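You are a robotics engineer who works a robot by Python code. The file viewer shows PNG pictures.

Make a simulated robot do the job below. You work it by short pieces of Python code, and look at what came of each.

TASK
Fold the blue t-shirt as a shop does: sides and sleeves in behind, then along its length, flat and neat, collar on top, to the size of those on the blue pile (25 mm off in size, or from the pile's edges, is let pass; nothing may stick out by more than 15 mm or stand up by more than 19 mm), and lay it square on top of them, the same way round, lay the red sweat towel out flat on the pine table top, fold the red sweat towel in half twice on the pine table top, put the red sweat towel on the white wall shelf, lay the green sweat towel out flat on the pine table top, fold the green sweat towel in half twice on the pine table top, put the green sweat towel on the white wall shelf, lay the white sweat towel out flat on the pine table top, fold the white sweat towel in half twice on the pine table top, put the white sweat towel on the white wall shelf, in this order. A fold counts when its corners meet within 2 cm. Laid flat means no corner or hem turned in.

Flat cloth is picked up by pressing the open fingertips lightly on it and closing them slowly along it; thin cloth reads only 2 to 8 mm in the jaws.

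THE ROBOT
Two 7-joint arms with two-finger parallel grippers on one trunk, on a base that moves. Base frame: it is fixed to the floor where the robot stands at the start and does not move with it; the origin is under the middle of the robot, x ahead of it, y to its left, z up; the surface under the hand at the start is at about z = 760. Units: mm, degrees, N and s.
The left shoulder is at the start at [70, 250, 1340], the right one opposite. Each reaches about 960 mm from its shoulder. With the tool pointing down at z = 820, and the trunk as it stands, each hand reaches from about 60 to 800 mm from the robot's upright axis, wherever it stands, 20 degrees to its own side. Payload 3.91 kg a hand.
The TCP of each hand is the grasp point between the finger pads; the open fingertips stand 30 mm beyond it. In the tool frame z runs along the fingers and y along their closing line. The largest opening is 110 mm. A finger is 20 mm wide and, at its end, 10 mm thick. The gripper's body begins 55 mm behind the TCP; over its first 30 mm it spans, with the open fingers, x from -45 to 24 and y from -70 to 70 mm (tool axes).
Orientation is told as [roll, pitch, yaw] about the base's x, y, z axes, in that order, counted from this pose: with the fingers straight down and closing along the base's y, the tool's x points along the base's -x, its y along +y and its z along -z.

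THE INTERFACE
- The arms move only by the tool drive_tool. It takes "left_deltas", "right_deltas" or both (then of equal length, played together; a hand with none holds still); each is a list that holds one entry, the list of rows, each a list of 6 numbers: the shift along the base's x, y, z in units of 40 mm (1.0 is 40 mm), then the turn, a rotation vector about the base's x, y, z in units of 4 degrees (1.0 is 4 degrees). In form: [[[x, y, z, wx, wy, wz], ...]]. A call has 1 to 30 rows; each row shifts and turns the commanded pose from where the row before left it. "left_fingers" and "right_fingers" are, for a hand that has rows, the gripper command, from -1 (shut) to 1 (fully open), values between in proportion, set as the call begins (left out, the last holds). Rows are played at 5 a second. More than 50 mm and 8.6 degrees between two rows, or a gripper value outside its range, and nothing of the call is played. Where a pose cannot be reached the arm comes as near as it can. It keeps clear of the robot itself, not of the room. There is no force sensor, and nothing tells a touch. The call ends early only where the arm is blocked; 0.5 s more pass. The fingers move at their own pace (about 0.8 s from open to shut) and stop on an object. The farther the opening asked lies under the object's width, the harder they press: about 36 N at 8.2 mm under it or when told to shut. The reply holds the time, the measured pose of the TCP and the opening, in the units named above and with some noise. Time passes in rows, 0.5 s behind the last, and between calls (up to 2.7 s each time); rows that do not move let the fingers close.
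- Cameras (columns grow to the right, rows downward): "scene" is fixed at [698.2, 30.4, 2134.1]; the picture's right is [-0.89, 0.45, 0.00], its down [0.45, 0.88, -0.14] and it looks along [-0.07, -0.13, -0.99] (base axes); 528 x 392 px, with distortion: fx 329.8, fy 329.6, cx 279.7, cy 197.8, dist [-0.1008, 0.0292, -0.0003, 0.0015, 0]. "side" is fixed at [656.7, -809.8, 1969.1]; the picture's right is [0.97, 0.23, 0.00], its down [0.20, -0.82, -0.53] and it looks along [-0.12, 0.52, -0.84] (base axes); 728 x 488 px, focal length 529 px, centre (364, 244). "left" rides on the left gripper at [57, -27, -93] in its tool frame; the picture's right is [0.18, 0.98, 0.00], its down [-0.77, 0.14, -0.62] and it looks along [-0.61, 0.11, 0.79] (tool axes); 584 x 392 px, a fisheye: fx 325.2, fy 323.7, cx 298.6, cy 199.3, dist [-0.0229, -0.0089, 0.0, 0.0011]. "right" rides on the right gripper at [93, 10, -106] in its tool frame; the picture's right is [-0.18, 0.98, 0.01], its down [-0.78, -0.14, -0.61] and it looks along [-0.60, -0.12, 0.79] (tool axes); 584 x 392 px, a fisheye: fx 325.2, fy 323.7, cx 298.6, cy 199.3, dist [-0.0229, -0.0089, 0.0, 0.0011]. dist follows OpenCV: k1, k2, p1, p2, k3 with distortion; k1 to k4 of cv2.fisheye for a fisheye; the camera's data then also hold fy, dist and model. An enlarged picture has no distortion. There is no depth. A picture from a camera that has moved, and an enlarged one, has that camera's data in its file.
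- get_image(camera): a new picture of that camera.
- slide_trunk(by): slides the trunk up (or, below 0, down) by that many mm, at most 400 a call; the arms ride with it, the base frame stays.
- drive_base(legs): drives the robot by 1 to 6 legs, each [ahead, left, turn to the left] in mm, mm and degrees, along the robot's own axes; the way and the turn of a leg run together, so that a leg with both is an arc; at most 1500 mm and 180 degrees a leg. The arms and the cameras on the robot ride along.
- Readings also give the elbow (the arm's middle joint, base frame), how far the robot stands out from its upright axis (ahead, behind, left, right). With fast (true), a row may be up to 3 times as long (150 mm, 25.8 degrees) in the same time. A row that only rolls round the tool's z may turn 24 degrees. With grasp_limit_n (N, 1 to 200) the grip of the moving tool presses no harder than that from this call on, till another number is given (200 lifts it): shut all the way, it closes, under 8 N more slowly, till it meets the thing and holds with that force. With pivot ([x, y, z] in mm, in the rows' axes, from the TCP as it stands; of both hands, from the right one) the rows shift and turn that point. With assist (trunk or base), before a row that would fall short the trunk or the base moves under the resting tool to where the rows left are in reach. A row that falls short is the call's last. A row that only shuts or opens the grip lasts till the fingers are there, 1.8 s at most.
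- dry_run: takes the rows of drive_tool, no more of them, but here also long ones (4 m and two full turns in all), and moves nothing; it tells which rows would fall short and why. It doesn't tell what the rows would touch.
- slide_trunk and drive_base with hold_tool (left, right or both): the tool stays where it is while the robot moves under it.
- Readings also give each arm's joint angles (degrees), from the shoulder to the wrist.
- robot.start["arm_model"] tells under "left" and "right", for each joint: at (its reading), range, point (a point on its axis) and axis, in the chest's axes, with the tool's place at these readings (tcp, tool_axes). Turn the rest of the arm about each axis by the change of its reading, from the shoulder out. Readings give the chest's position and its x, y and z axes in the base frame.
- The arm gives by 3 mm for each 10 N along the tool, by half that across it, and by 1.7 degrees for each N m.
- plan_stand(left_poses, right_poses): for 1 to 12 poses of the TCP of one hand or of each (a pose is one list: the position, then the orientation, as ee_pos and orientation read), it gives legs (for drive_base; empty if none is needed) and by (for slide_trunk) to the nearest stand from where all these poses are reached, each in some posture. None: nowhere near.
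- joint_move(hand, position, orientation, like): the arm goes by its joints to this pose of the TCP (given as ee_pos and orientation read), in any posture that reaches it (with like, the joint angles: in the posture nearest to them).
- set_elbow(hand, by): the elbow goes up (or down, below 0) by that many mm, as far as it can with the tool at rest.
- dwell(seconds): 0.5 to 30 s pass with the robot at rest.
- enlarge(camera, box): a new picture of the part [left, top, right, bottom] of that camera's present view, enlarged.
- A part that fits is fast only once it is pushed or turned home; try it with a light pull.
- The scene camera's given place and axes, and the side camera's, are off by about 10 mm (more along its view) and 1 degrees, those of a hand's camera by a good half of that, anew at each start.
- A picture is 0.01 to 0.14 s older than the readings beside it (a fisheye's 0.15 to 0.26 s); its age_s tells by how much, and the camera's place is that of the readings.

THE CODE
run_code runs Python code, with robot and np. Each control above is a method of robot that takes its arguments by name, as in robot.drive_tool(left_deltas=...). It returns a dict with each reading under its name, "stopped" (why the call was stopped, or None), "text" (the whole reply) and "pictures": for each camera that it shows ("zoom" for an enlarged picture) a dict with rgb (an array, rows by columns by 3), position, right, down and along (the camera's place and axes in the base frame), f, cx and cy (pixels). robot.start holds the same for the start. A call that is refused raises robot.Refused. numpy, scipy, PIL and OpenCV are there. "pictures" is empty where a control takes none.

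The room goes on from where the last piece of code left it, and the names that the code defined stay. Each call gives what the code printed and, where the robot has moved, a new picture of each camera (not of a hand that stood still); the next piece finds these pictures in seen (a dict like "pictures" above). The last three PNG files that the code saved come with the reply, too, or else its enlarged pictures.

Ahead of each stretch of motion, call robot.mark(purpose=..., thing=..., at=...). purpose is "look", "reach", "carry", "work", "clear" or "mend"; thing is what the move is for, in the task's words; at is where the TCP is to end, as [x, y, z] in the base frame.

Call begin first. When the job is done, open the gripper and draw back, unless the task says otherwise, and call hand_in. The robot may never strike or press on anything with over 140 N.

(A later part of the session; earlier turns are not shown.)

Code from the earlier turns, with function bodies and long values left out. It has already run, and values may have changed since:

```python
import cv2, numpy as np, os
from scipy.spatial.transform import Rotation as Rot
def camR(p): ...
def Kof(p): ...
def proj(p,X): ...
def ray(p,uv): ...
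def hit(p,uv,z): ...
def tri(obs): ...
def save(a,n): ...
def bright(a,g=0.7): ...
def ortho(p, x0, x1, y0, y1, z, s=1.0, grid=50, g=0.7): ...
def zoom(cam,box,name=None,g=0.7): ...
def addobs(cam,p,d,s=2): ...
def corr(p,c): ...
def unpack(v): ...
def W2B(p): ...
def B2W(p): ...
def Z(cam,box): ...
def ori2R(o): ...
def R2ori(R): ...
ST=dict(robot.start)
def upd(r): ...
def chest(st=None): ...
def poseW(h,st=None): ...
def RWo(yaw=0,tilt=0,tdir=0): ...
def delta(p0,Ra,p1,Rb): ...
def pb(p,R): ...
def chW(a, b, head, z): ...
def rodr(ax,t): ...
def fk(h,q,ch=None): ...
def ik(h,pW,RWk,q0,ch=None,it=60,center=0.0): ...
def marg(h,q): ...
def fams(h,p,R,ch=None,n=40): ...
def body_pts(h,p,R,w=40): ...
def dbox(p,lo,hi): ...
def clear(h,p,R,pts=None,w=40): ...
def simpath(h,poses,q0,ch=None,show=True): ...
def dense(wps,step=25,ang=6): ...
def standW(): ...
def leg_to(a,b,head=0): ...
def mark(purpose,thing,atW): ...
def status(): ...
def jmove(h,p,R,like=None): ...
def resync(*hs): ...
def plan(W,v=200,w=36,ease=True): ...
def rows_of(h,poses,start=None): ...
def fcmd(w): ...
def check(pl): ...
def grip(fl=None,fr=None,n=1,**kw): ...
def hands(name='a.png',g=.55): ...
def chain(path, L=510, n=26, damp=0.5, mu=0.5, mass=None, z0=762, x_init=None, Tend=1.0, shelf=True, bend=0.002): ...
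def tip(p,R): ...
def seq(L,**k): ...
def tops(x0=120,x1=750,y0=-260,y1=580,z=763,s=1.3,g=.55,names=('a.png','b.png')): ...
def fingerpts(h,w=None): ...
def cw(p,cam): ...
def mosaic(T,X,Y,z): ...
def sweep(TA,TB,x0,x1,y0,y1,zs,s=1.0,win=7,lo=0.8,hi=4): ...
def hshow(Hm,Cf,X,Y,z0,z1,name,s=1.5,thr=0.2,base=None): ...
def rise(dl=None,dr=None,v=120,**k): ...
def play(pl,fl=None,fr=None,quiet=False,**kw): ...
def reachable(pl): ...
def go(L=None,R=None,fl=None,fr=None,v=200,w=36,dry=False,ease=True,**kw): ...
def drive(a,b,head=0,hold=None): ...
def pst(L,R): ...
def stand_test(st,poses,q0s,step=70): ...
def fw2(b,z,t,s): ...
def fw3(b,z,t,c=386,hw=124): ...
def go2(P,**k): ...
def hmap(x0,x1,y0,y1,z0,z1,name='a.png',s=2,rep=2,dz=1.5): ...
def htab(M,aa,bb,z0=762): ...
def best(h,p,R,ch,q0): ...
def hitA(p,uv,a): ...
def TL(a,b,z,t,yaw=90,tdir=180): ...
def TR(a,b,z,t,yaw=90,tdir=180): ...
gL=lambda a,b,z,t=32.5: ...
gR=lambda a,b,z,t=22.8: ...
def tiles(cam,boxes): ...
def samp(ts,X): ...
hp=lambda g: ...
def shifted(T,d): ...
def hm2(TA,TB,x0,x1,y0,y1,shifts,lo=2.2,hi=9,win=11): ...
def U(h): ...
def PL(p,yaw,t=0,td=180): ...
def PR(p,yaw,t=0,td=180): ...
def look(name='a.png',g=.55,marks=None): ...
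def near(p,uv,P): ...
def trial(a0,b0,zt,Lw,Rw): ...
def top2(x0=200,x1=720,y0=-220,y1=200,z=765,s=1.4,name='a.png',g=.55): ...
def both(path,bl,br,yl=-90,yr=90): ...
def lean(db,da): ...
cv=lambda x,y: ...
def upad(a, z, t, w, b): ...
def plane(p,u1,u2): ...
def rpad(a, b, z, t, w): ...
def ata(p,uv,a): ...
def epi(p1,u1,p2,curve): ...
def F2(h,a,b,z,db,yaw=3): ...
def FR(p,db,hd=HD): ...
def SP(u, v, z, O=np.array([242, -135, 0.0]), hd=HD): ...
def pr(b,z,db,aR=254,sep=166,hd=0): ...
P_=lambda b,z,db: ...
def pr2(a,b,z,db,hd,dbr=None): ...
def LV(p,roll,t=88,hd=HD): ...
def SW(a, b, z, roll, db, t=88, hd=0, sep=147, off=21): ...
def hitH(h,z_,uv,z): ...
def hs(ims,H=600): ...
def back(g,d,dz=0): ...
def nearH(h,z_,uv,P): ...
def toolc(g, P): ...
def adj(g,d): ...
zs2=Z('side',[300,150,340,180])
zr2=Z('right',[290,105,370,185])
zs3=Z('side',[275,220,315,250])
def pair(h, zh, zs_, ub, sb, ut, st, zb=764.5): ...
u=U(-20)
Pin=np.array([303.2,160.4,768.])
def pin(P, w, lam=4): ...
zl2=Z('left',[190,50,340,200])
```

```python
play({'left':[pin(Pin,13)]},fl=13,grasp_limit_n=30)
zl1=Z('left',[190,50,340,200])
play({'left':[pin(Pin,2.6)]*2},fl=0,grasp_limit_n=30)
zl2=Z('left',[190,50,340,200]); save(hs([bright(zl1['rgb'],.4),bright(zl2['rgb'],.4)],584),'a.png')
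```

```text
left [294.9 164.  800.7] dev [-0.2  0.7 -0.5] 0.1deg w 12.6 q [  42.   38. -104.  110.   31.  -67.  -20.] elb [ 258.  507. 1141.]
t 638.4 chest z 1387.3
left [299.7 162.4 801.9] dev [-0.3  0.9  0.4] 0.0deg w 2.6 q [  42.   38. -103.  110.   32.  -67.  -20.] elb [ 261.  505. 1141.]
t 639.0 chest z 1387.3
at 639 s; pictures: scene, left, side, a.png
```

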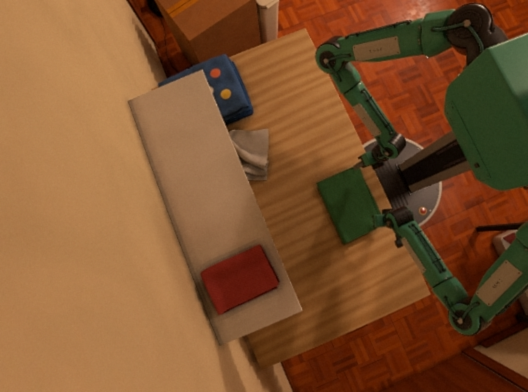

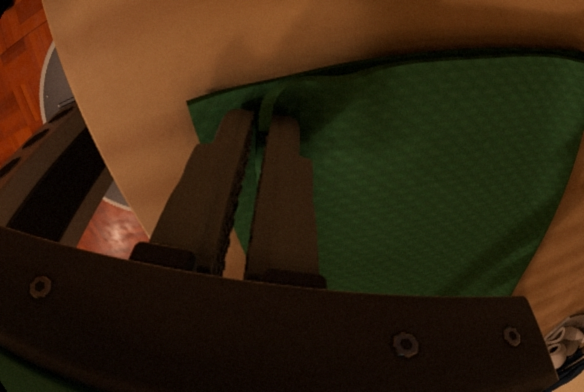

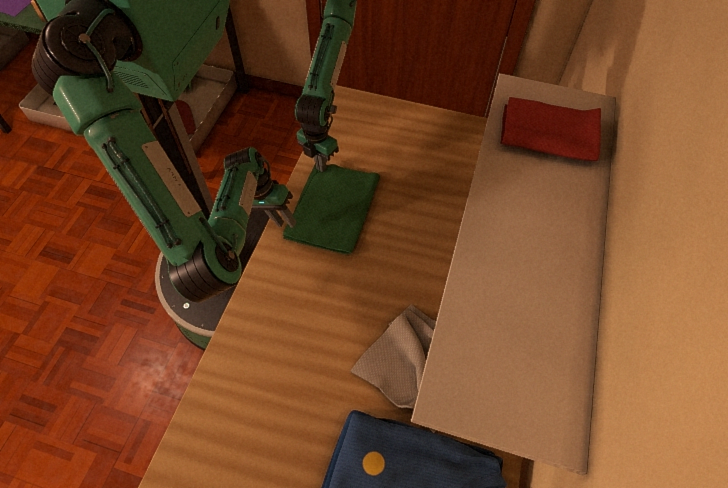

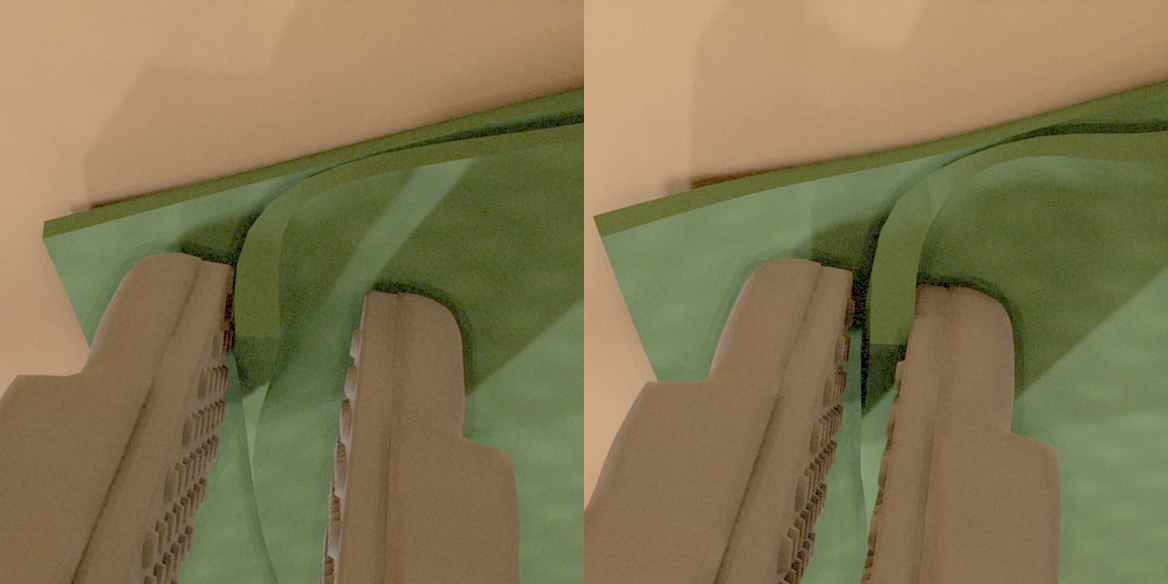

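```python
def inplane(h,z_,uv,y=0):
    p,R_=poseW(h); c={'right':(2.7,1.5),'left':(-2.6,-0.6)}[h]; d0={'right':160,'left':135}[h]
    d=ray(z_,uv)[0]; d=d/np.linalg.norm(d)+(R_[:,0]*c[0]+R_[:,1]*c[1])/d0; o=np.array(z_['position'])
    o_=(o-(p+30*R_[:,2]))@R_; d_=d@R_; return o_+d_*(y-o_[1])/d_[1]
print(inplane('left',zl2,(892-584,345),0), inplane('left',zl2,(870-584,343),-2.2), inplane('left',zl2,(912-584,346),2.2))
print('tips',inplane('left',zl2,(851-584,271),-1.3-1),inplane('left',zl2,(920-584,286),1.3+1))
zs2=Z('side',[305,150,345,180]); save(bright(zs2['rgb'],.45),'a.png')
print(hitH('left',zl2,(601-584,234),768.2))
```

```text
[-20.7  -0.   43.8] [-9.8 -2.2 22.7] [-81.7   2.2 160.5]
tips [ 19.   -2.3 -20.4] [-48.9   2.3 126.1]
[278.1 178.9 768.2]
at 639 s; pictures: a.png
```

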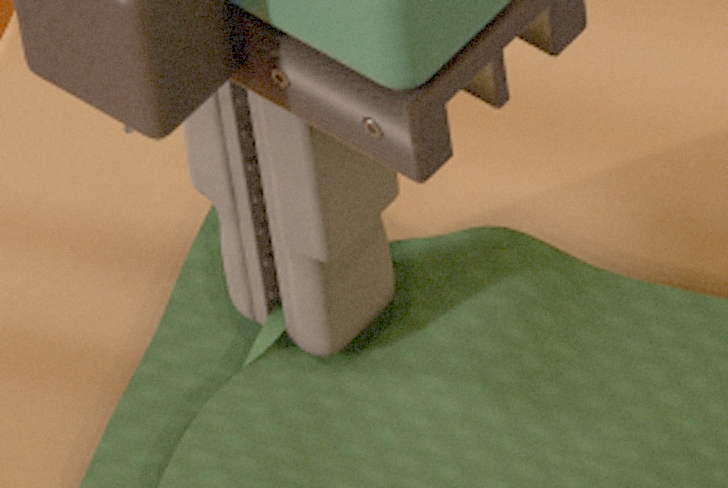

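```python
c0=np.array([302,160.8,768.])
wp=[((4,0,30),10),((6,0,60),14),((-3,3,45),18),((-11.5,5,22),20),((-15,5.5,4.5),20)]
Lw=[PL(c0+d,-110,l,160) for d,l in wp]
go(L=Lw,v=[70,70,45,45,40])
zl2=Z('left',[190,50,340,200]); save(bright(zl2['rgb'],.4),'a.png')
a_,b_=top2(220,520,-140,230,767,2.2,'b.png')
```

```text
left [276.4 170.8 804.2] dev [-0.9  1.  -0.2] 0.3deg w 2.5 q [  36.   42. -105.  115.    5.  -65.   -9.] elb [ 219.  532. 1133.]
t 641.9 chest z 1387.2
at 642 s; pictures: scene, left, side, a.png, b.png
```

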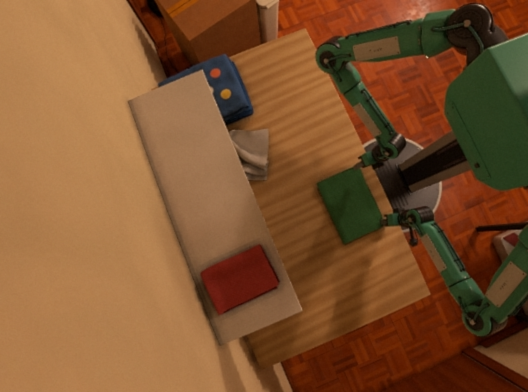

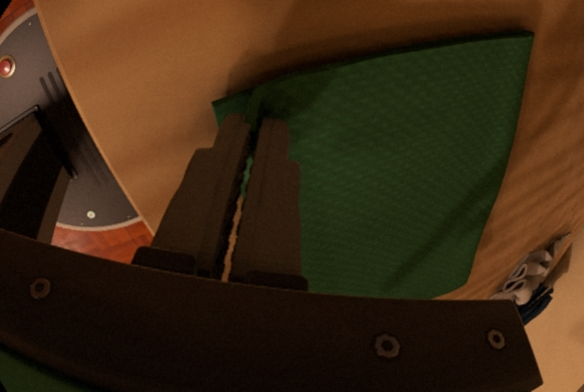

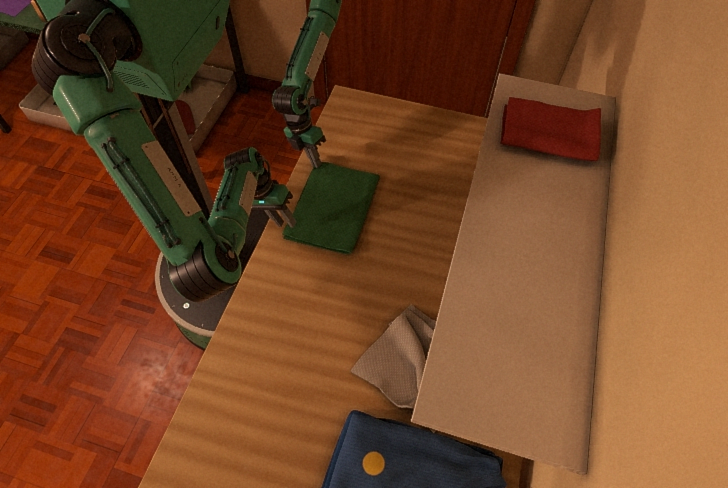

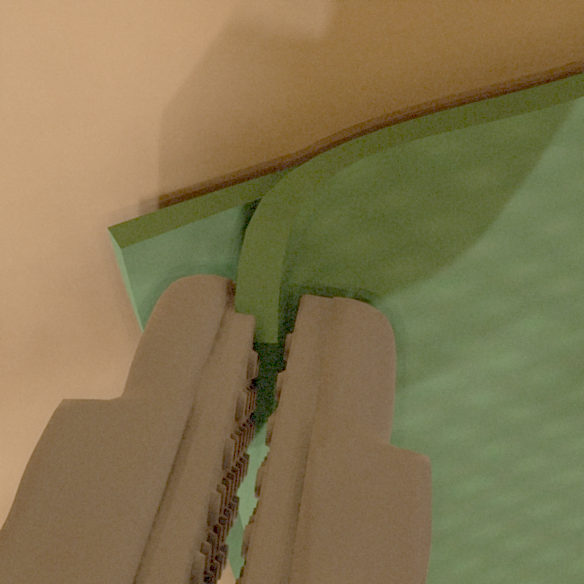

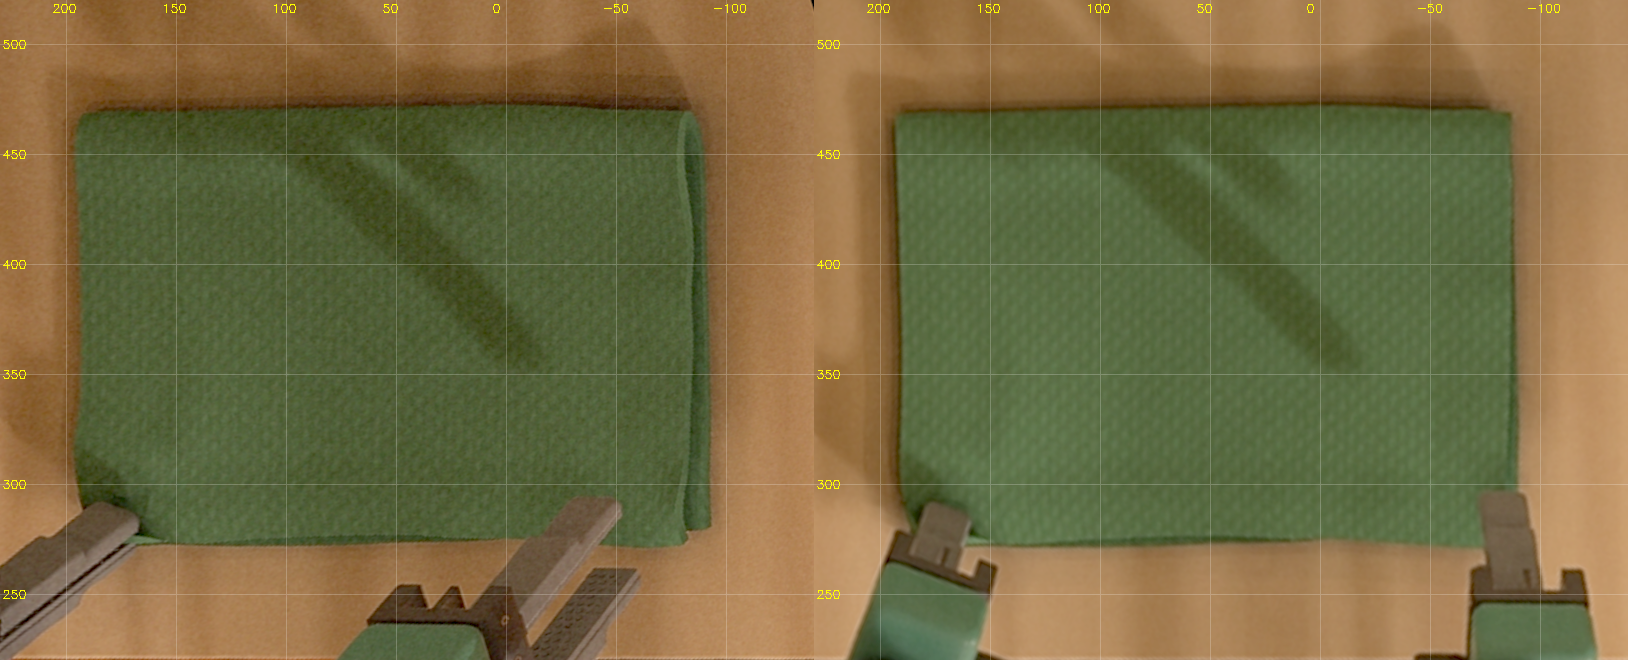

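```python
mark('clear','green sweat towel',PL([300,165,812],-100,12,165)[0])
play({'left':[PL([286,166.5,775],-110,20,160),PL([284,167,780],-110,20,160),PL([284,167,792],-108,18,160),PL([292,166,808],-104,15,163)]},fl=24)
zl2=Z('left',[150,20,300,170]); zs2=Z('side',[300,150,340,180]); save(hs([bright(zl2['rgb'],.4),bright(zs2['rgb'],.45)],488),'a.png')
pl0=np.array([377,137,767.]); pr0=np.array([367,-41,767.])
mark('reach','green sweat towel',PL(pl0,-90)[0])
go(L=[PL([350,147,808],-94,4),PL(pl0+[0,0,22],-90)],R=[PR([340,-52,808],90,6),PR(pr0+[0,0,22],90)],fl=90,fr=90,v=90)
a_,b_=top2(220,520,-140,230,767,2.2,'b.png')
zl=Z('left',[0,30,200,200]); save(bright(zl['rgb'],.45),'c.png')
```

```text
left [284.1 169.3 840.3] dev [-0.5  1.  -0.4] 0.1deg w 23.5 q [  39.   43. -103.  120.   16.  -70.   -8.] elb [ 232.  533. 1145.]
t 643.2 chest z 1387.3
left [376.5 137.9 822.3] dev [-0.5  0.9 -0.4] 0.4deg w 90.1 q [ 44.  32. -94. 102.  45. -73. -13.] elb [ 285.  475. 1137.]
right [367.8 -41.7 818. ] dev [ 0.8 -0.7 -0. ] 0.3deg w 89.7 q [  57.   24. -111.  100.   50.  -65.    0.] elb [ 348. -372. 1177.]
t 645.0 chest z 1386.8
at 645 s; pictures: scene, right, left, side, a.png, b.png, c.png
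```

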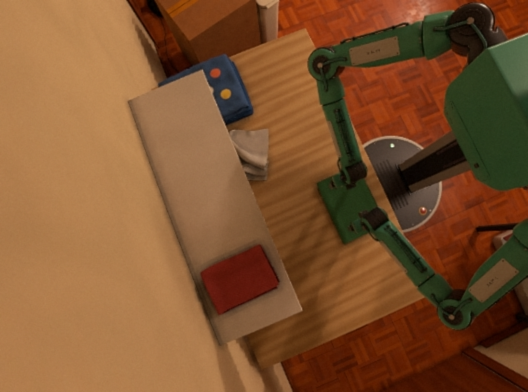

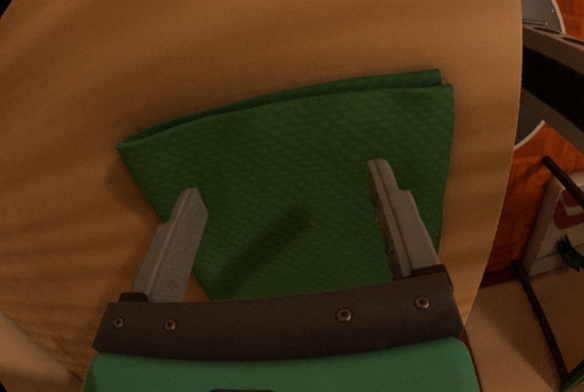

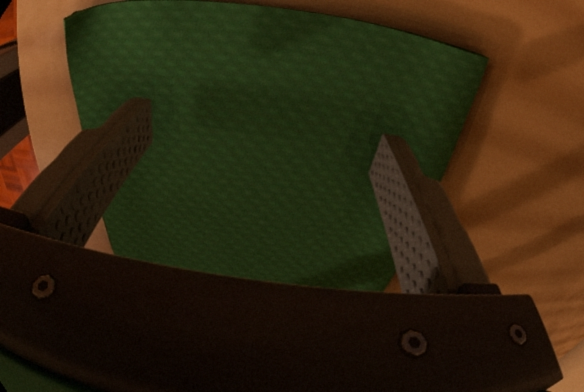

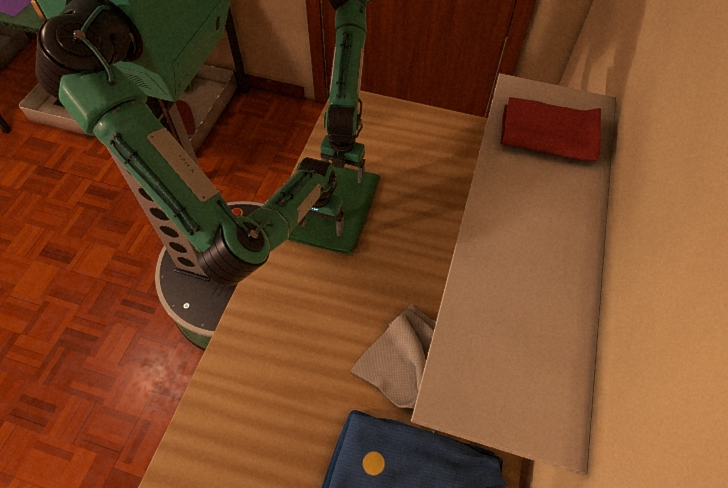

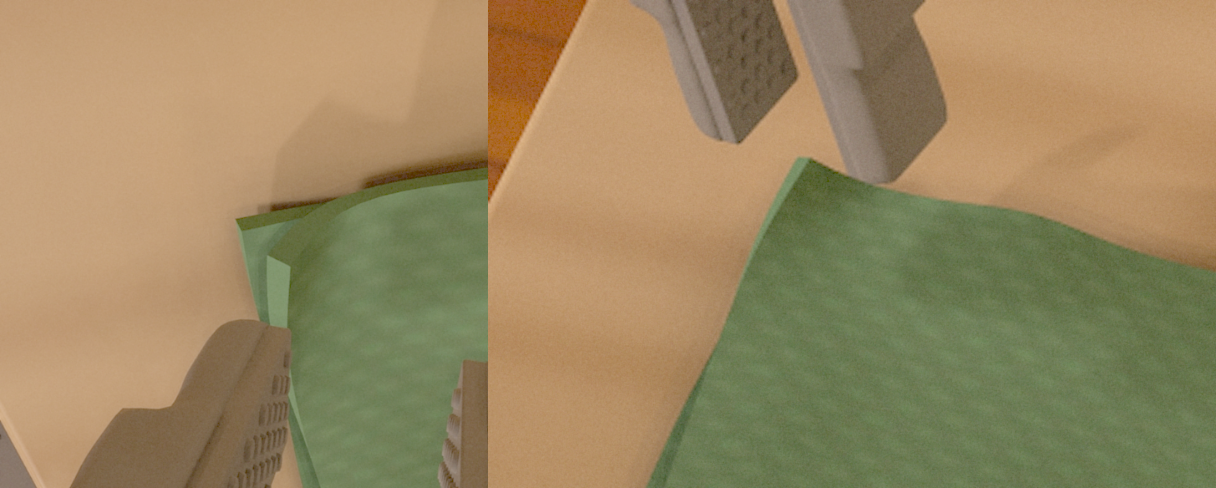

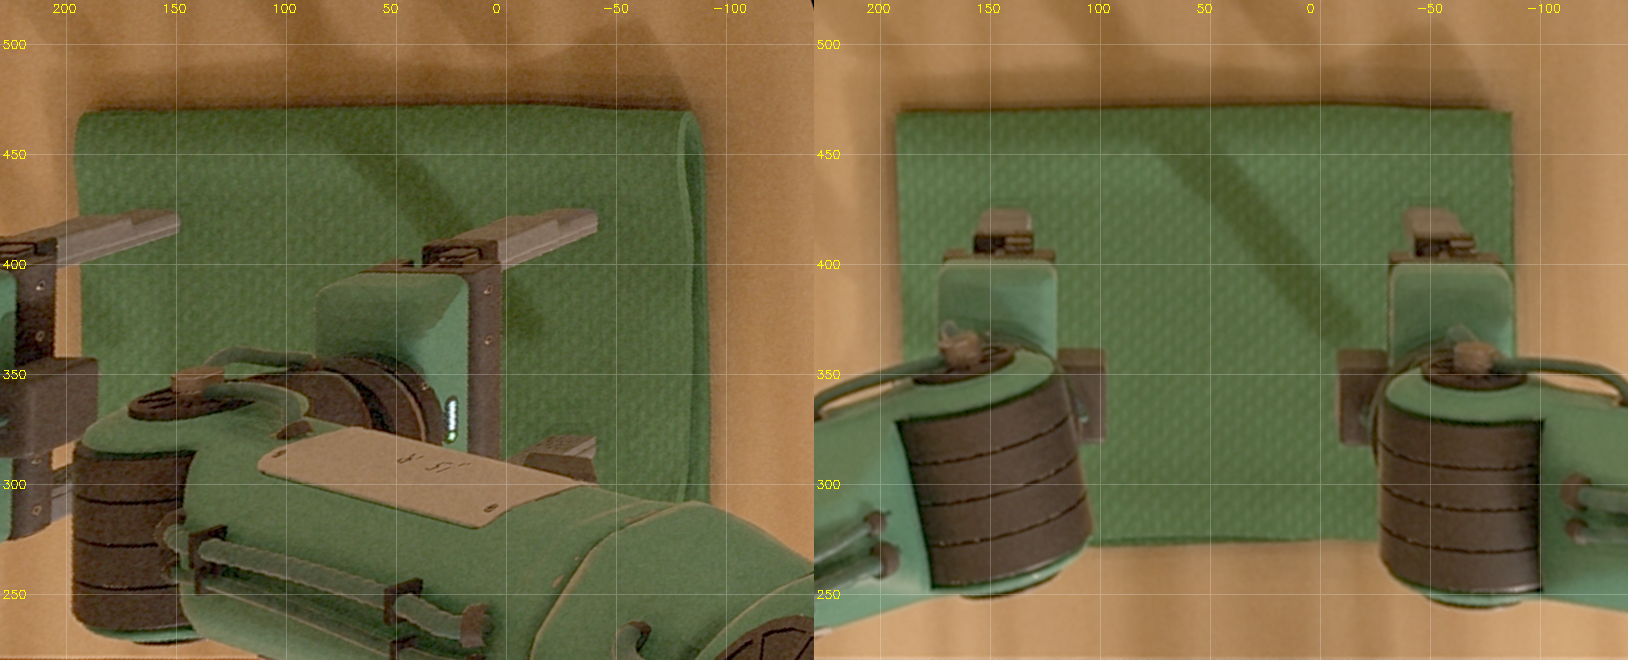

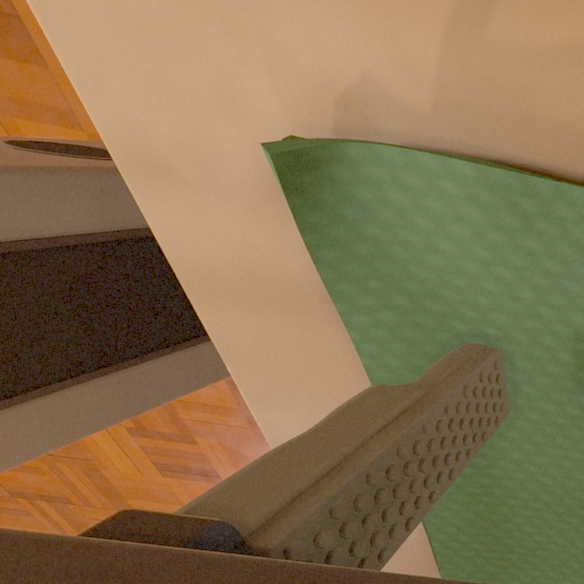

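```python
def rz(d): return Rot.from_euler('z',d,degrees=True).as_matrix()
c=np.array([277,-91,0.]); c2=np.array([189,-66,0.]); ang=-13.5
oL=np.array([5,-8,0.]); oR=np.array([-5,4,0.])
def tf(p,o,s): return rz(ang*s)@(p-o-c)+c+(c2-c)*s+o
Lw=[PL(tf(pl0,oL,s),-90+ang*s) for s in (.5,1)]; Rw=[PR(tf(pr0,oR,s),90+ang*s) for s in (.5,1)]
print(Lw[-1][0],Rw[-1][0])
hd=-12; P0=np.array([214,-50,765.]); eb=U(hd+90); W2=277-40
arc=[(0,765,180,-6),(12,800,165,-4),(55,845,135,-2),(118,874,90,0),(180,848,45,2),(215,815,20,5),(233,796,6,7),(237,786,0,8)]
S=[SW(*(P0+eb*s)[:2],z,r,db,88,hd,143) for s,z,r,db in arc]
for x in (S[0],S[-1]): print(x[0][0],x[1][0])
qL=ST['left_joint angles']; qR=ST['right_joint angles']
oo=simpath('left',dense([Lw[-1],PL([250,100,850],-150,45,170),LV([170,-30,790],150,85,hd),LV([175,-42,765],180,88,hd)]+[s[0] for s in S]),qL,show=False)
for x in oo[::4]: print(x[0].round(),round(x[1]),round(x[2]),x[3].round(),np.round(x[4]))
```

```text
[341.5 133.3 800.7] [287.1 -39.4 796. ]
[184.7 -43.8 769.7] [ 350.9 -103.8  793.8]
[233.9 188.1 790.7] [410.4 176.3 814.6]
[ 42.  32. -96. 102.  41. -71. -22.] 0 42 [ 275.  473. 1123.] [339. 577.  61.]
[ 34.  33. -96. 113.  14. -81. -27.] 0 31 [ 233.  478. 1095.] [409. 637.  76.]
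[ 16.  34. -89. 120. -16. -84. -45.] 0 24 [ 139.  485. 1056.] [465. 693.  93.]
[ -3.  33. -79. 120. -43. -76. -66.] 0 24 [  28.  479. 1039.] [515. 732. 106.]
[-13.  24. -74. 110. -62. -74. -85.] 0 34 [ -36.  428. 1023.] [545. 756. 100.]
[-17.  19. -74.  99. -80. -73. -97.] 0 42 [ -63.  390. 1016.] [564. 772.  91.]
[ -17.   15.  -76.   88.  -94.  -73. -108.] 0 38 [ -69.  361. 1011.] [581. 790.  90.]
[ -16.   11.  -78.   77. -105.  -74. -119.] 0 34 [ -62.  338. 1004.] [604. 810. 101.]
[ -15.    8.  -78.   69. -111.  -75. -134.] 0 31 [ -58.  316. 1001.] [616. 814.  99.]
[ -14.    5.  -75.   64. -114.  -73. -145.] 0 27 [-51. 295. 997.] [602. 794.  74.]
[ -14.    9.  -75.   74. -111.  -70. -137.] 0 32 [-47. 324. 999.] [567. 771.  54.]
[ -14.   16.  -76.   86. -107.  -69. -118.] 0 39 [ -44.  372. 1006.] [544. 762.  68.]
[ -13.   21.  -77.   93. -104.  -69.  -97.] 0 44 [ -37.  408. 1015.] [531. 755.  87.]
[ -13.   26.  -77.   98. -103.  -69.  -75.] 0 46 [ -32.  440. 1027.] [522. 749.  95.]
[ -12.   30.  -76.   99. -102.  -69.  -49.] 0 45 [ -28.  463. 1037.] [523. 742.  70.]
[ -12.   33.  -75.   98. -103.  -69.  -23.] 0 46 [ -23.  481. 1046.] [520. 736.  54.]
[ -11.   35.  -75.   94. -103.  -69.    3.] 0 46 [ -17.  491. 1051.] [521. 732.  38.]
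[ -10.   35.  -74.   89. -105.  -70.   28.] 0 45 [ -11.  495. 1053.] [526. 729.  13.]
at 645 s; pictures: none, as the robot has not moved
```

```python
mark('work','green sweat towel',Rw[-1][0])
go(L=[PL(pl0,-90)],R=[PR(pr0,90)],v=55)
go(L=Lw,R=Rw,v=70)
a_,b_=top2(150,520,-160,260,767,1.9,'b.png')
zr=Z('right',[300,20,520,240]); save(bright(zr['rgb'],.45),'a.png')
```

```text
left [376.4 137.4 801.6] dev [-0.6  0.4  0.9] 0.4deg w 90.1 q [ 43.  31. -94.  98.  44. -71. -13.] elb [ 282.  469. 1129.]
right [367.5 -41.7 797.6] dev [ 0.5 -0.7  1.6] 0.3deg w 89.7 q [  55.   24. -111.   96.   49.  -64.   -1.] elb [ 344. -366. 1167.]
t 645.9 chest z 1387.0
left [342.4 134.1 801.4] dev [0.9 0.8 0.7] 0.2deg w 90.1 q [ 44.  32. -99. 102.  42. -70. -21.] elb [ 283.  472. 1133.]
right [289.4 -39.8 797.5] dev [ 2.2 -0.4  1.5] 0.2deg w 89.7 q [  48.   26. -111.  105.   40.  -69.   20.] elb [ 312. -378. 1137.]
t 647.7 chest z 1387.2
at 648 s; pictures: scene, right, left, side, b.png, a.png
```

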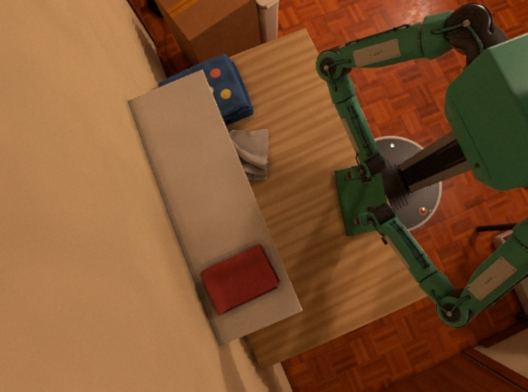

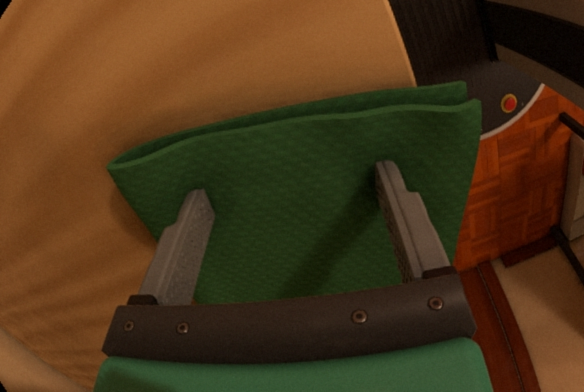

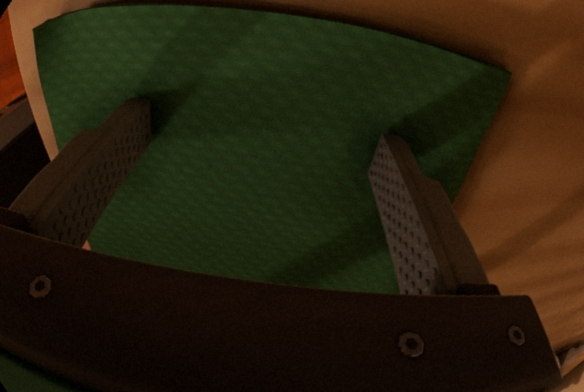

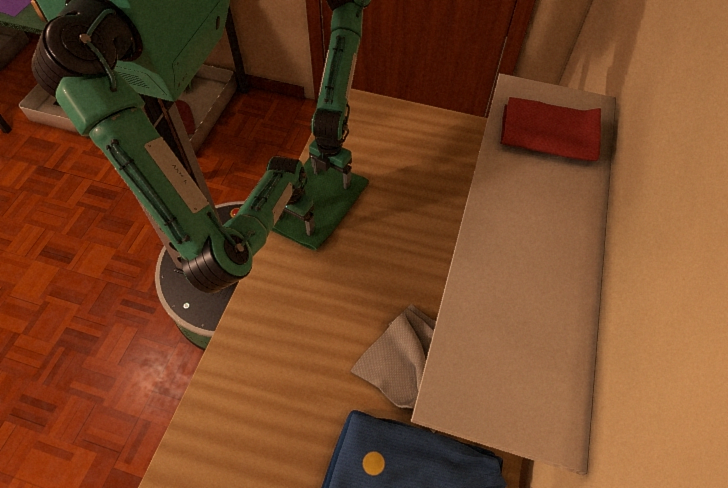

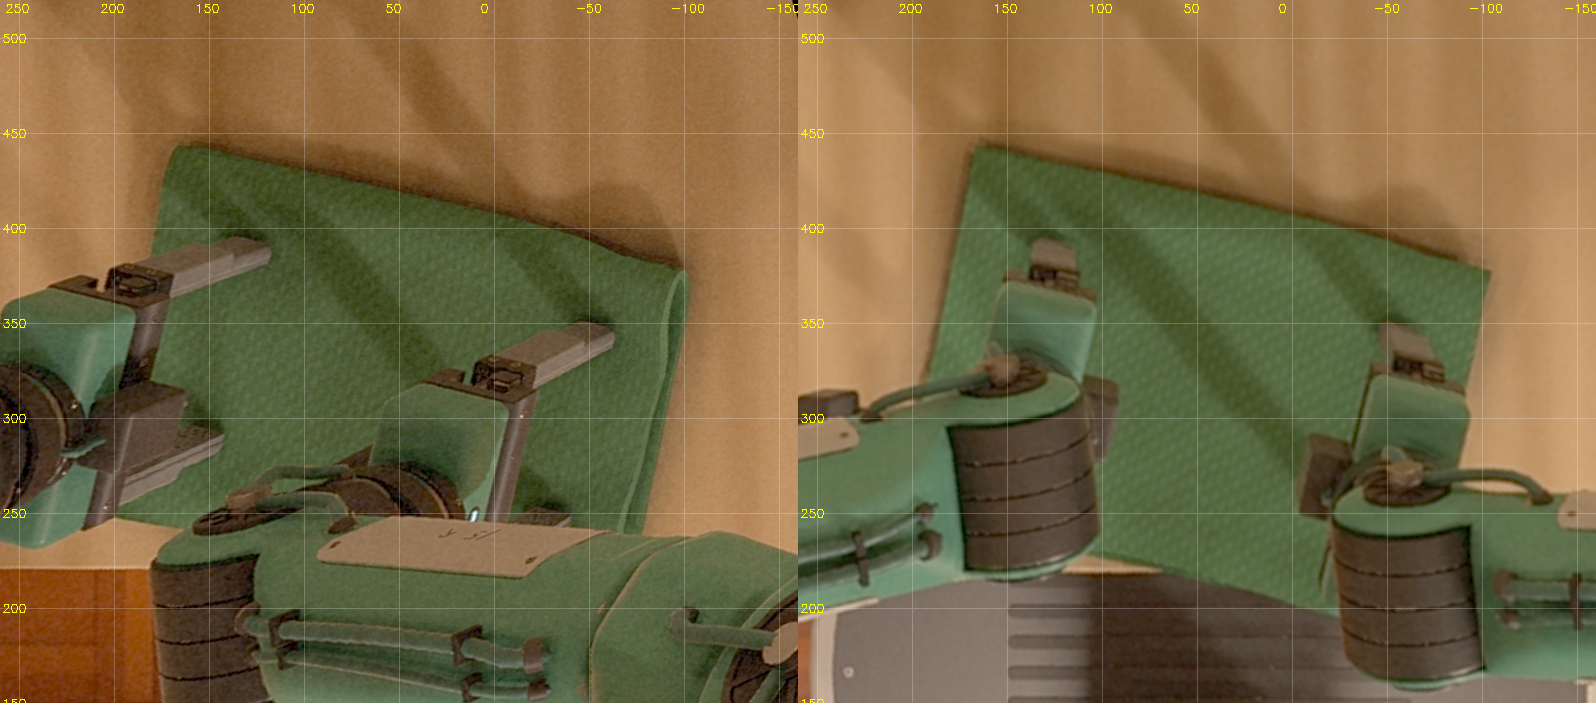

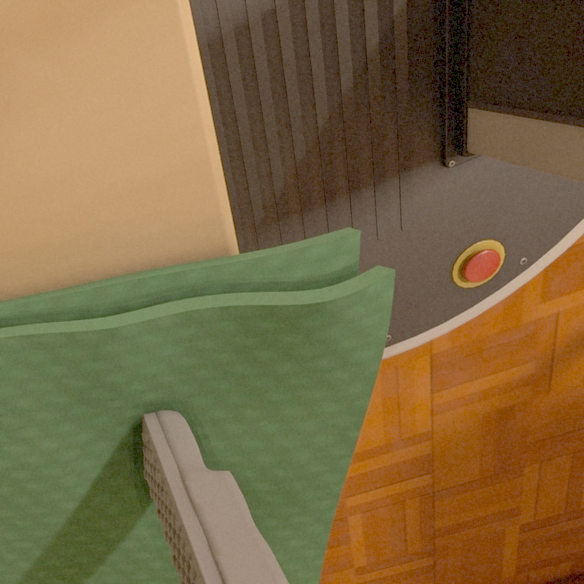

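```python
hd=-12.5; eb=U(hd+90)
def RP(p,db,da=0): 
    t,td=lean(db,da); return PR(p,hd,t,td+hd)
Lw=[PL([335,135,815],-105,3),PL([255,110,860],-150,42,170),LV([175,10,815],140,80,hd),LV([165,-35,768],180,88,hd)]
Rw=[PR([292,-42,812],74),PR([320,-70,822],45,2,-100),PR([345,-86,812],10,5,-100),RP([355,-90,795],-6)]
pl=go(L=Lw,R=Rw,v=[110,200,200,160],w=42,dry=True)
```

```text
left err 0 margin 19 clear shelf/wall/table [339.3 578.4  73.1] q end [ -16.6    6.8  -75.7   65.2 -115.5  -74.8 -145.1] elbow [ -66.9  307.7 1002.7]
right err 0 margin 32 clear shelf/wall/table [325.9 579.9  68.9] q end [ 34.   37.3 -83.  105.7  40.  -70.3  84.3] elbow [ 227.7 -446.7 1115.9]
rows 27 dry: left hand would fall short: row 24, 25, 26, 27 (row 24: the arm would meet the robot's body; short by 9.0 mm and 6.0 degrees; no clear posture reaches the last pose from here; it does with the base -71.0 mm ahead and 71.0 to the left; it does with the tool turned by [4.0, 14.0, 0.0] degrees about the base axes; with assist the robot looks for a place from which the rows are in reach)
at 648 s; pictures: scene, side
```

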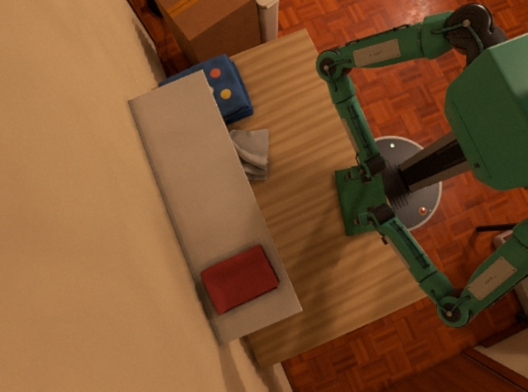

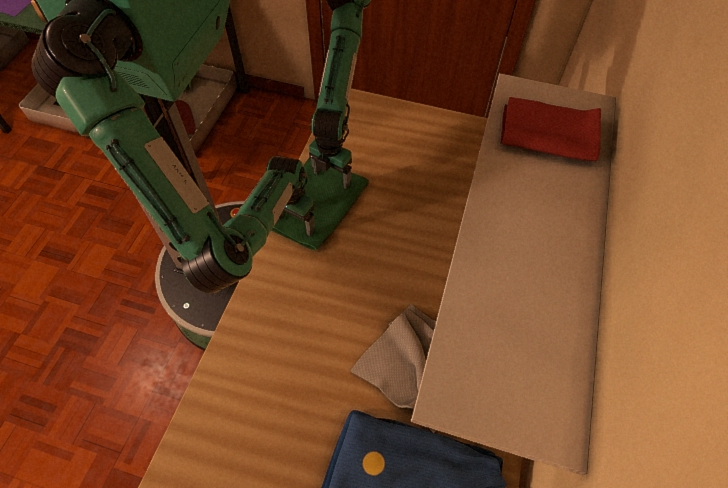

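```python
def dr(L=None,R=None):
    W={}
    if L:W['left']=L
    if R:W['right']=R
    pl=plan(W,200,42); N=len(next(iter(pl.values()))); k=int(np.ceil(N/29)); idx=sorted(set(list(range(k-1,N,k))+[N-1]))
    t=robot.dry_run(**{h+'_deltas':[rows_of(h,[pl[h][i] for i in idx])] for h in pl})['text']; return len(idx),t[:260]
for t in (88,80,72):
    for a0 in (178,):
        L=Lw[:2]+[LV([180,10,815],140,min(t,80),hd),LV([a0,-40,768+(88-t)*0.6],180,t,hd),LV([214,-48,765],180,t,hd)]
        print(t,a0,dr(L,Rw+[Rw[-1]]))
```

```text
88 178 (27, 'every row is in reach')
80 178 (27, 'every row is in reach')
72 178 (27, 'every row is in reach')
at 648 s; pictures: scene, side
```

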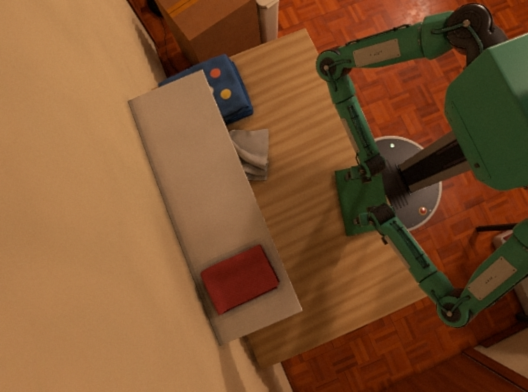

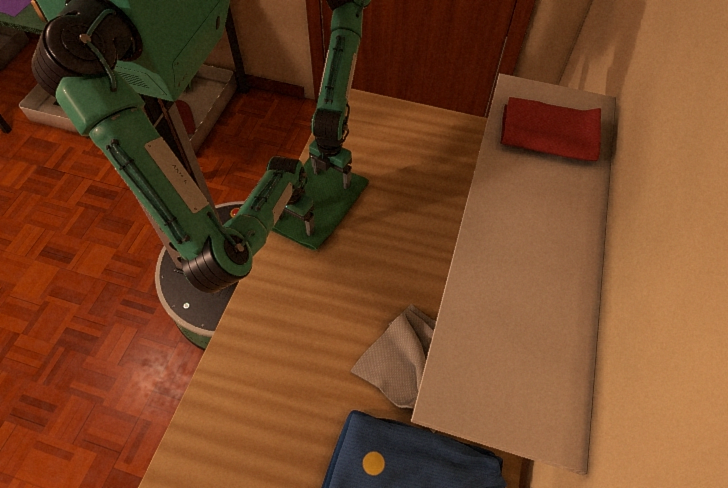

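```python
Lw=[PL([335,135,815],-105,3),PL([255,110,860],-150,42,170),LV([180,10,815],140,80,hd),LV([177,-40,767],180,87,hd)]
mark('reach','green sweat towel',LV([214,-48,765],180,87,hd)[0])
pl=plan({'left':Lw,'right':Rw},[110,200,200,140],42); reachable(pl)
play({h:pl[h][:2] for h in pl}); 
play({h:pl[h][2:] for h in pl},fl=38,fr=38)
zl,zr=look('a.png')
a_,b_=top2(150,520,-160,260,767,1.9,'b.png')
```

```text
left [337.  135.8 837. ] dev [-0.   1.  -0.4] 0.2deg w 90.1 q [ 45.  34. -99. 109.  40. -74. -19.] elb [ 285.  484. 1145.]
right [291.  -41.7 832.6] dev [ 0.8 -0.8  0.2] 0.2deg w 89.7 q [  51.   27. -110.  110.   42.  -72.   23.] elb [ 319. -388. 1152.]
t 648.7 chest z 1387.5
left [147.6 -32.7 771.8] dev [-0.2  0.8 -0.5] 0.1deg w 38.0 q [   6.    5. -115.   66.  -78.  -97. -148.] elb [ 78. 293. 989.]
right [354.  -94.2 823.2] dev [-0.3 -1.1 -0.6] 0.4deg w 37.8 q [ 36.  37. -86. 106.  41. -70.  86.] elb [ 238. -449. 1122.]
t 654.9 chest z 1387.3
at 655 s; pictures: scene, right, left, side, a.png, b.png
```

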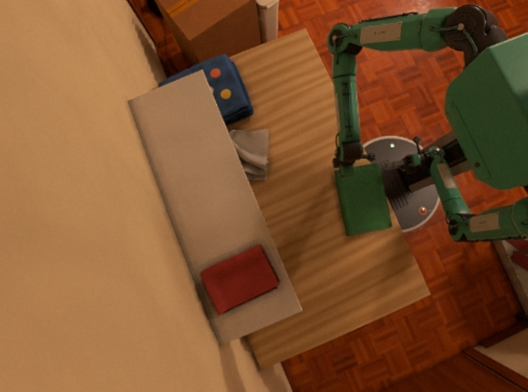

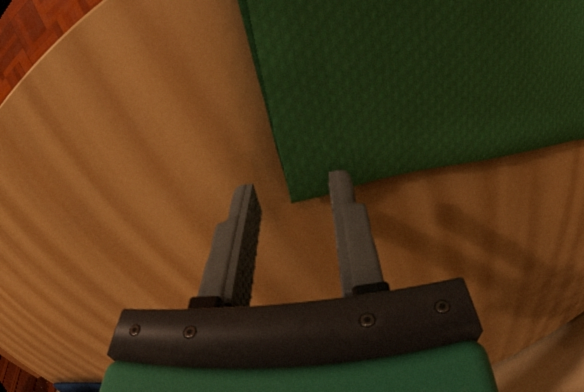

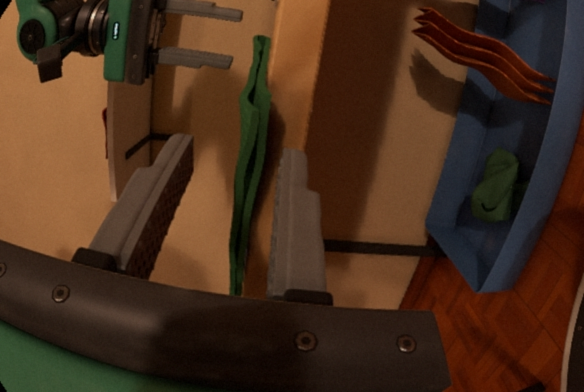

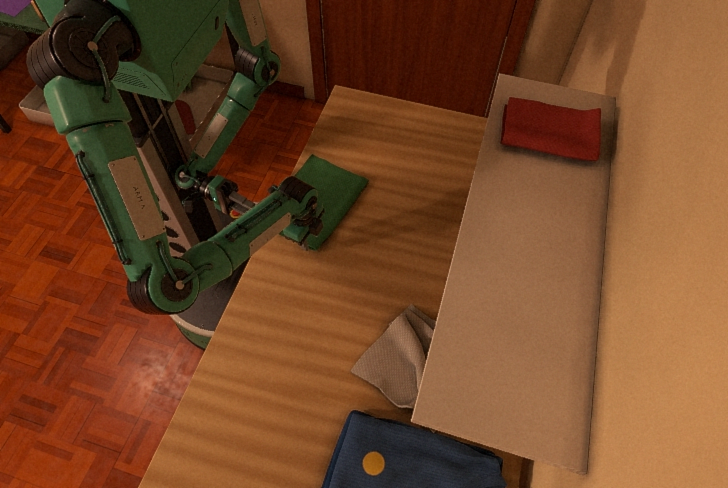

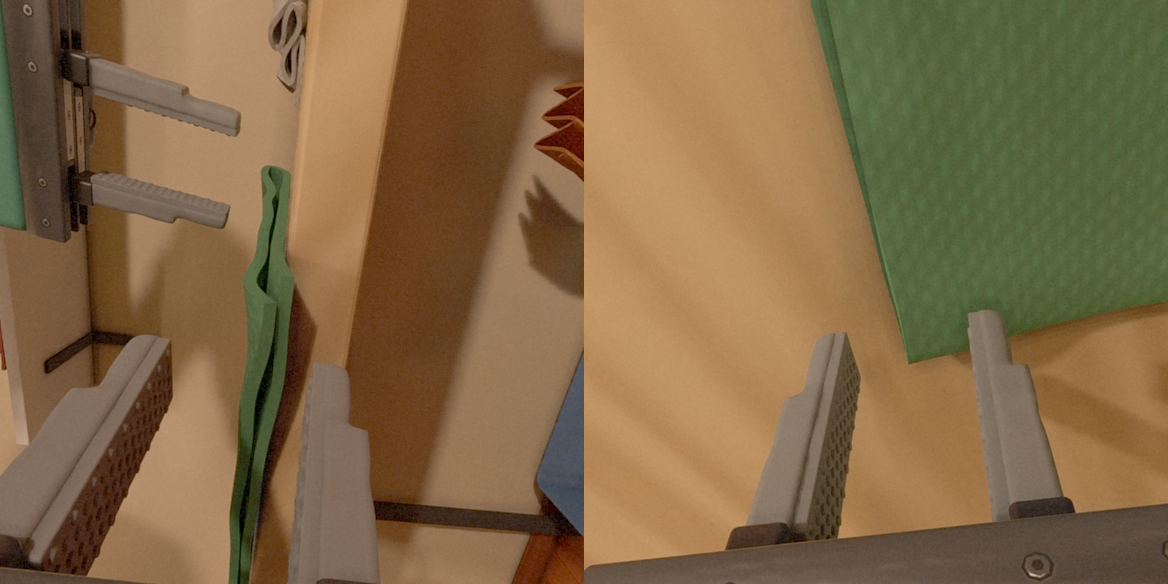

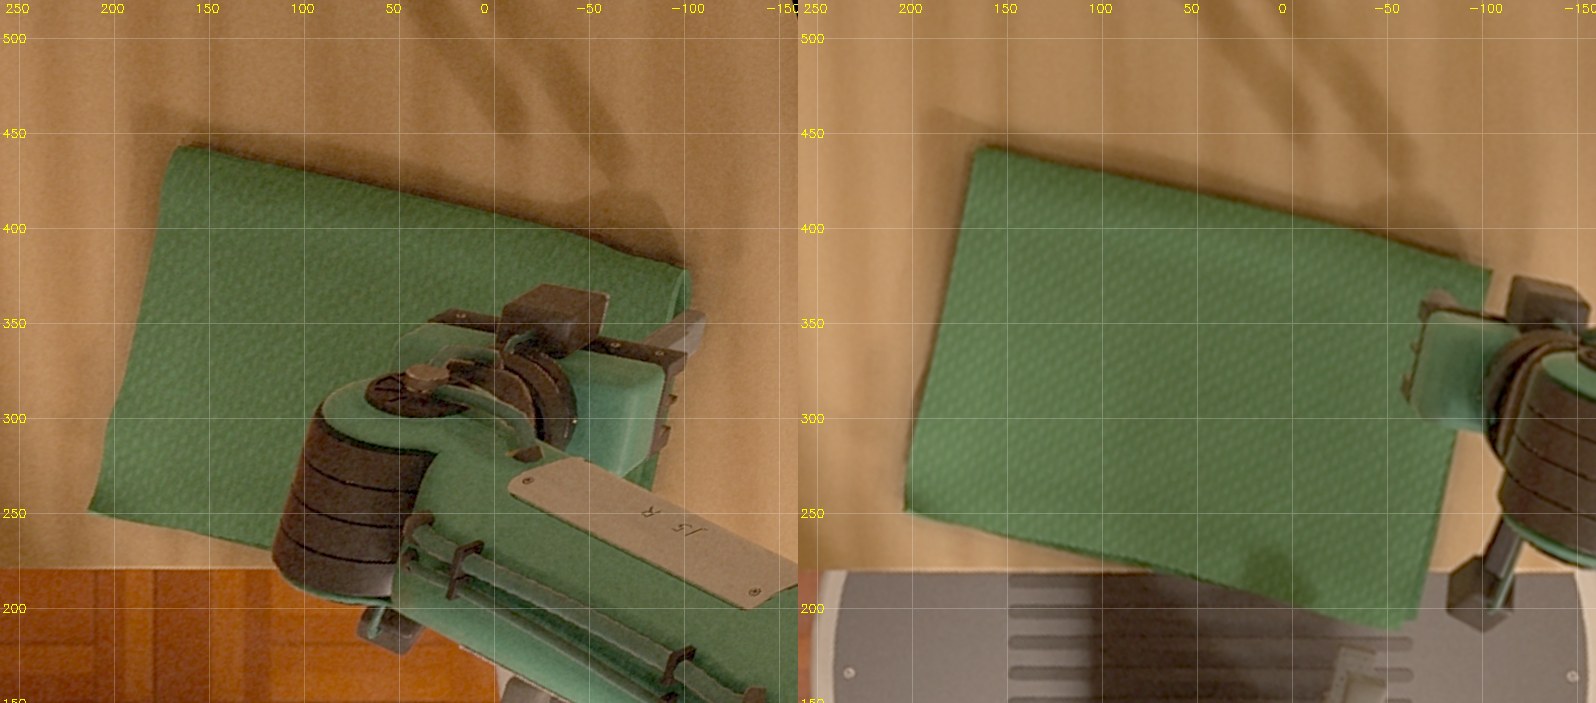

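```python
zc=Z('scene',[368,160,408,195]); save(bright(zc['rgb'],.5),'b.png')
zl2=Z('left',[200,50,320,170]); save(bright(zl2['rgb'],.5),'a.png')
cRr=hitH('right',zr,(909-584,362),768); print('crease corner',cRr, hitH('right',zr,(850-584,150),764), hitH('right',zr,(1150-584,305),768))
p,R_=poseW('left'); 
for P in ([177,-40,767+3.7+19],[177,-40,767+3.7-19]): print(P,proj(zc,np.array(P,float)-[0,0,3.7]))
```

```text
crease corner [ 377.1 -100.   768. ] [297.6 -84.7 764. ] [394.   -6.2 768. ]
[177, -40, 789.7] [224.4  66.5]
[177, -40, 751.7] [193.7  89.4]
at 655 s; pictures: b.png, a.png
```

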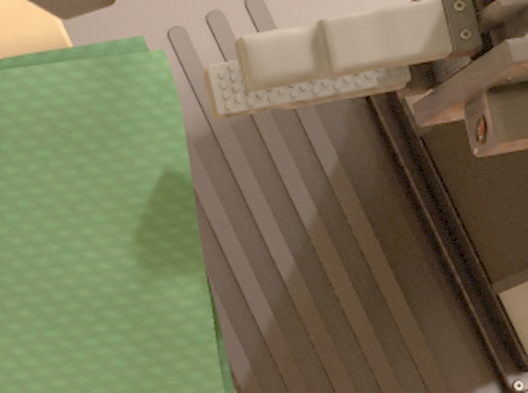

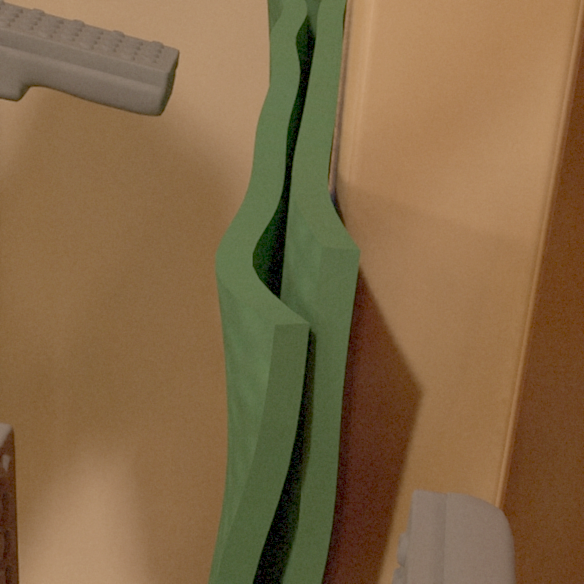

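```python
gL=np.array([219,-47.,765]); gR=np.array([360.5,-90.7,763.5])
mark('reach','green sweat towel',LV(gL,180,87,hd)[0])
go(L=[LV([197,-42.5,766],180,87,hd),LV(gL,180,87,hd)],R=[RP(gR+[0,0,16],-6),RP(gR,-6)],v=50)
zl1=Z('left',[170,40,350,220])
grip(fl=0,n=3,grasp_limit_n=30)
play({'right':[RP(gR+eb*3,-6),RP(gR+eb*7+[0,0,.5],-6),RP(gR+eb*9+[0,0,1],-6),RP(gR+eb*9+[0,0,1],-6)]},fr=0,grasp_limit_n=30)
zl2=Z('left',[170,40,350,220]); zr2=Z('right',[200,90,380,270])
save(hs([bright(x['rgb'],.5) for x in (zl1,zl2,zr2)],520),'a.png')
```

```text
left [189.8 -40.1 769.6] dev [ 0.   0.4 -0.7] 0.3deg w 38.0 q [  10.    4. -114.   66.  -75.  -94. -148.] elb [102. 289. 992.]
right [360.1 -94.6 793.8] dev [ 0.3 -0.8  1.5] 0.3deg w 37.7 q [ 35.  36. -86. 101.  40. -66.  84.] elb [ 235. -440. 1112.]
t 656.5 chest z 1387.3
left [189.2 -39.9 769.9] dev [-0.5  0.6 -0.4] 0.4deg w 5.1 q [  10.    4. -114.   66.  -75.  -94. -148.] elb [102. 290. 992.]
t 658.3 chest z 1387.2
right [362.6 -85.6 797.2] dev [ 0.9 -0.6  3.9] 0.4deg w 8.4 q [ 35.  34. -86. 100.  40. -67.  84.] elb [ 239. -433. 1110.]
t 659.6 chest z 1387.3
at 660 s; pictures: scene, right, left, side, a.png
```

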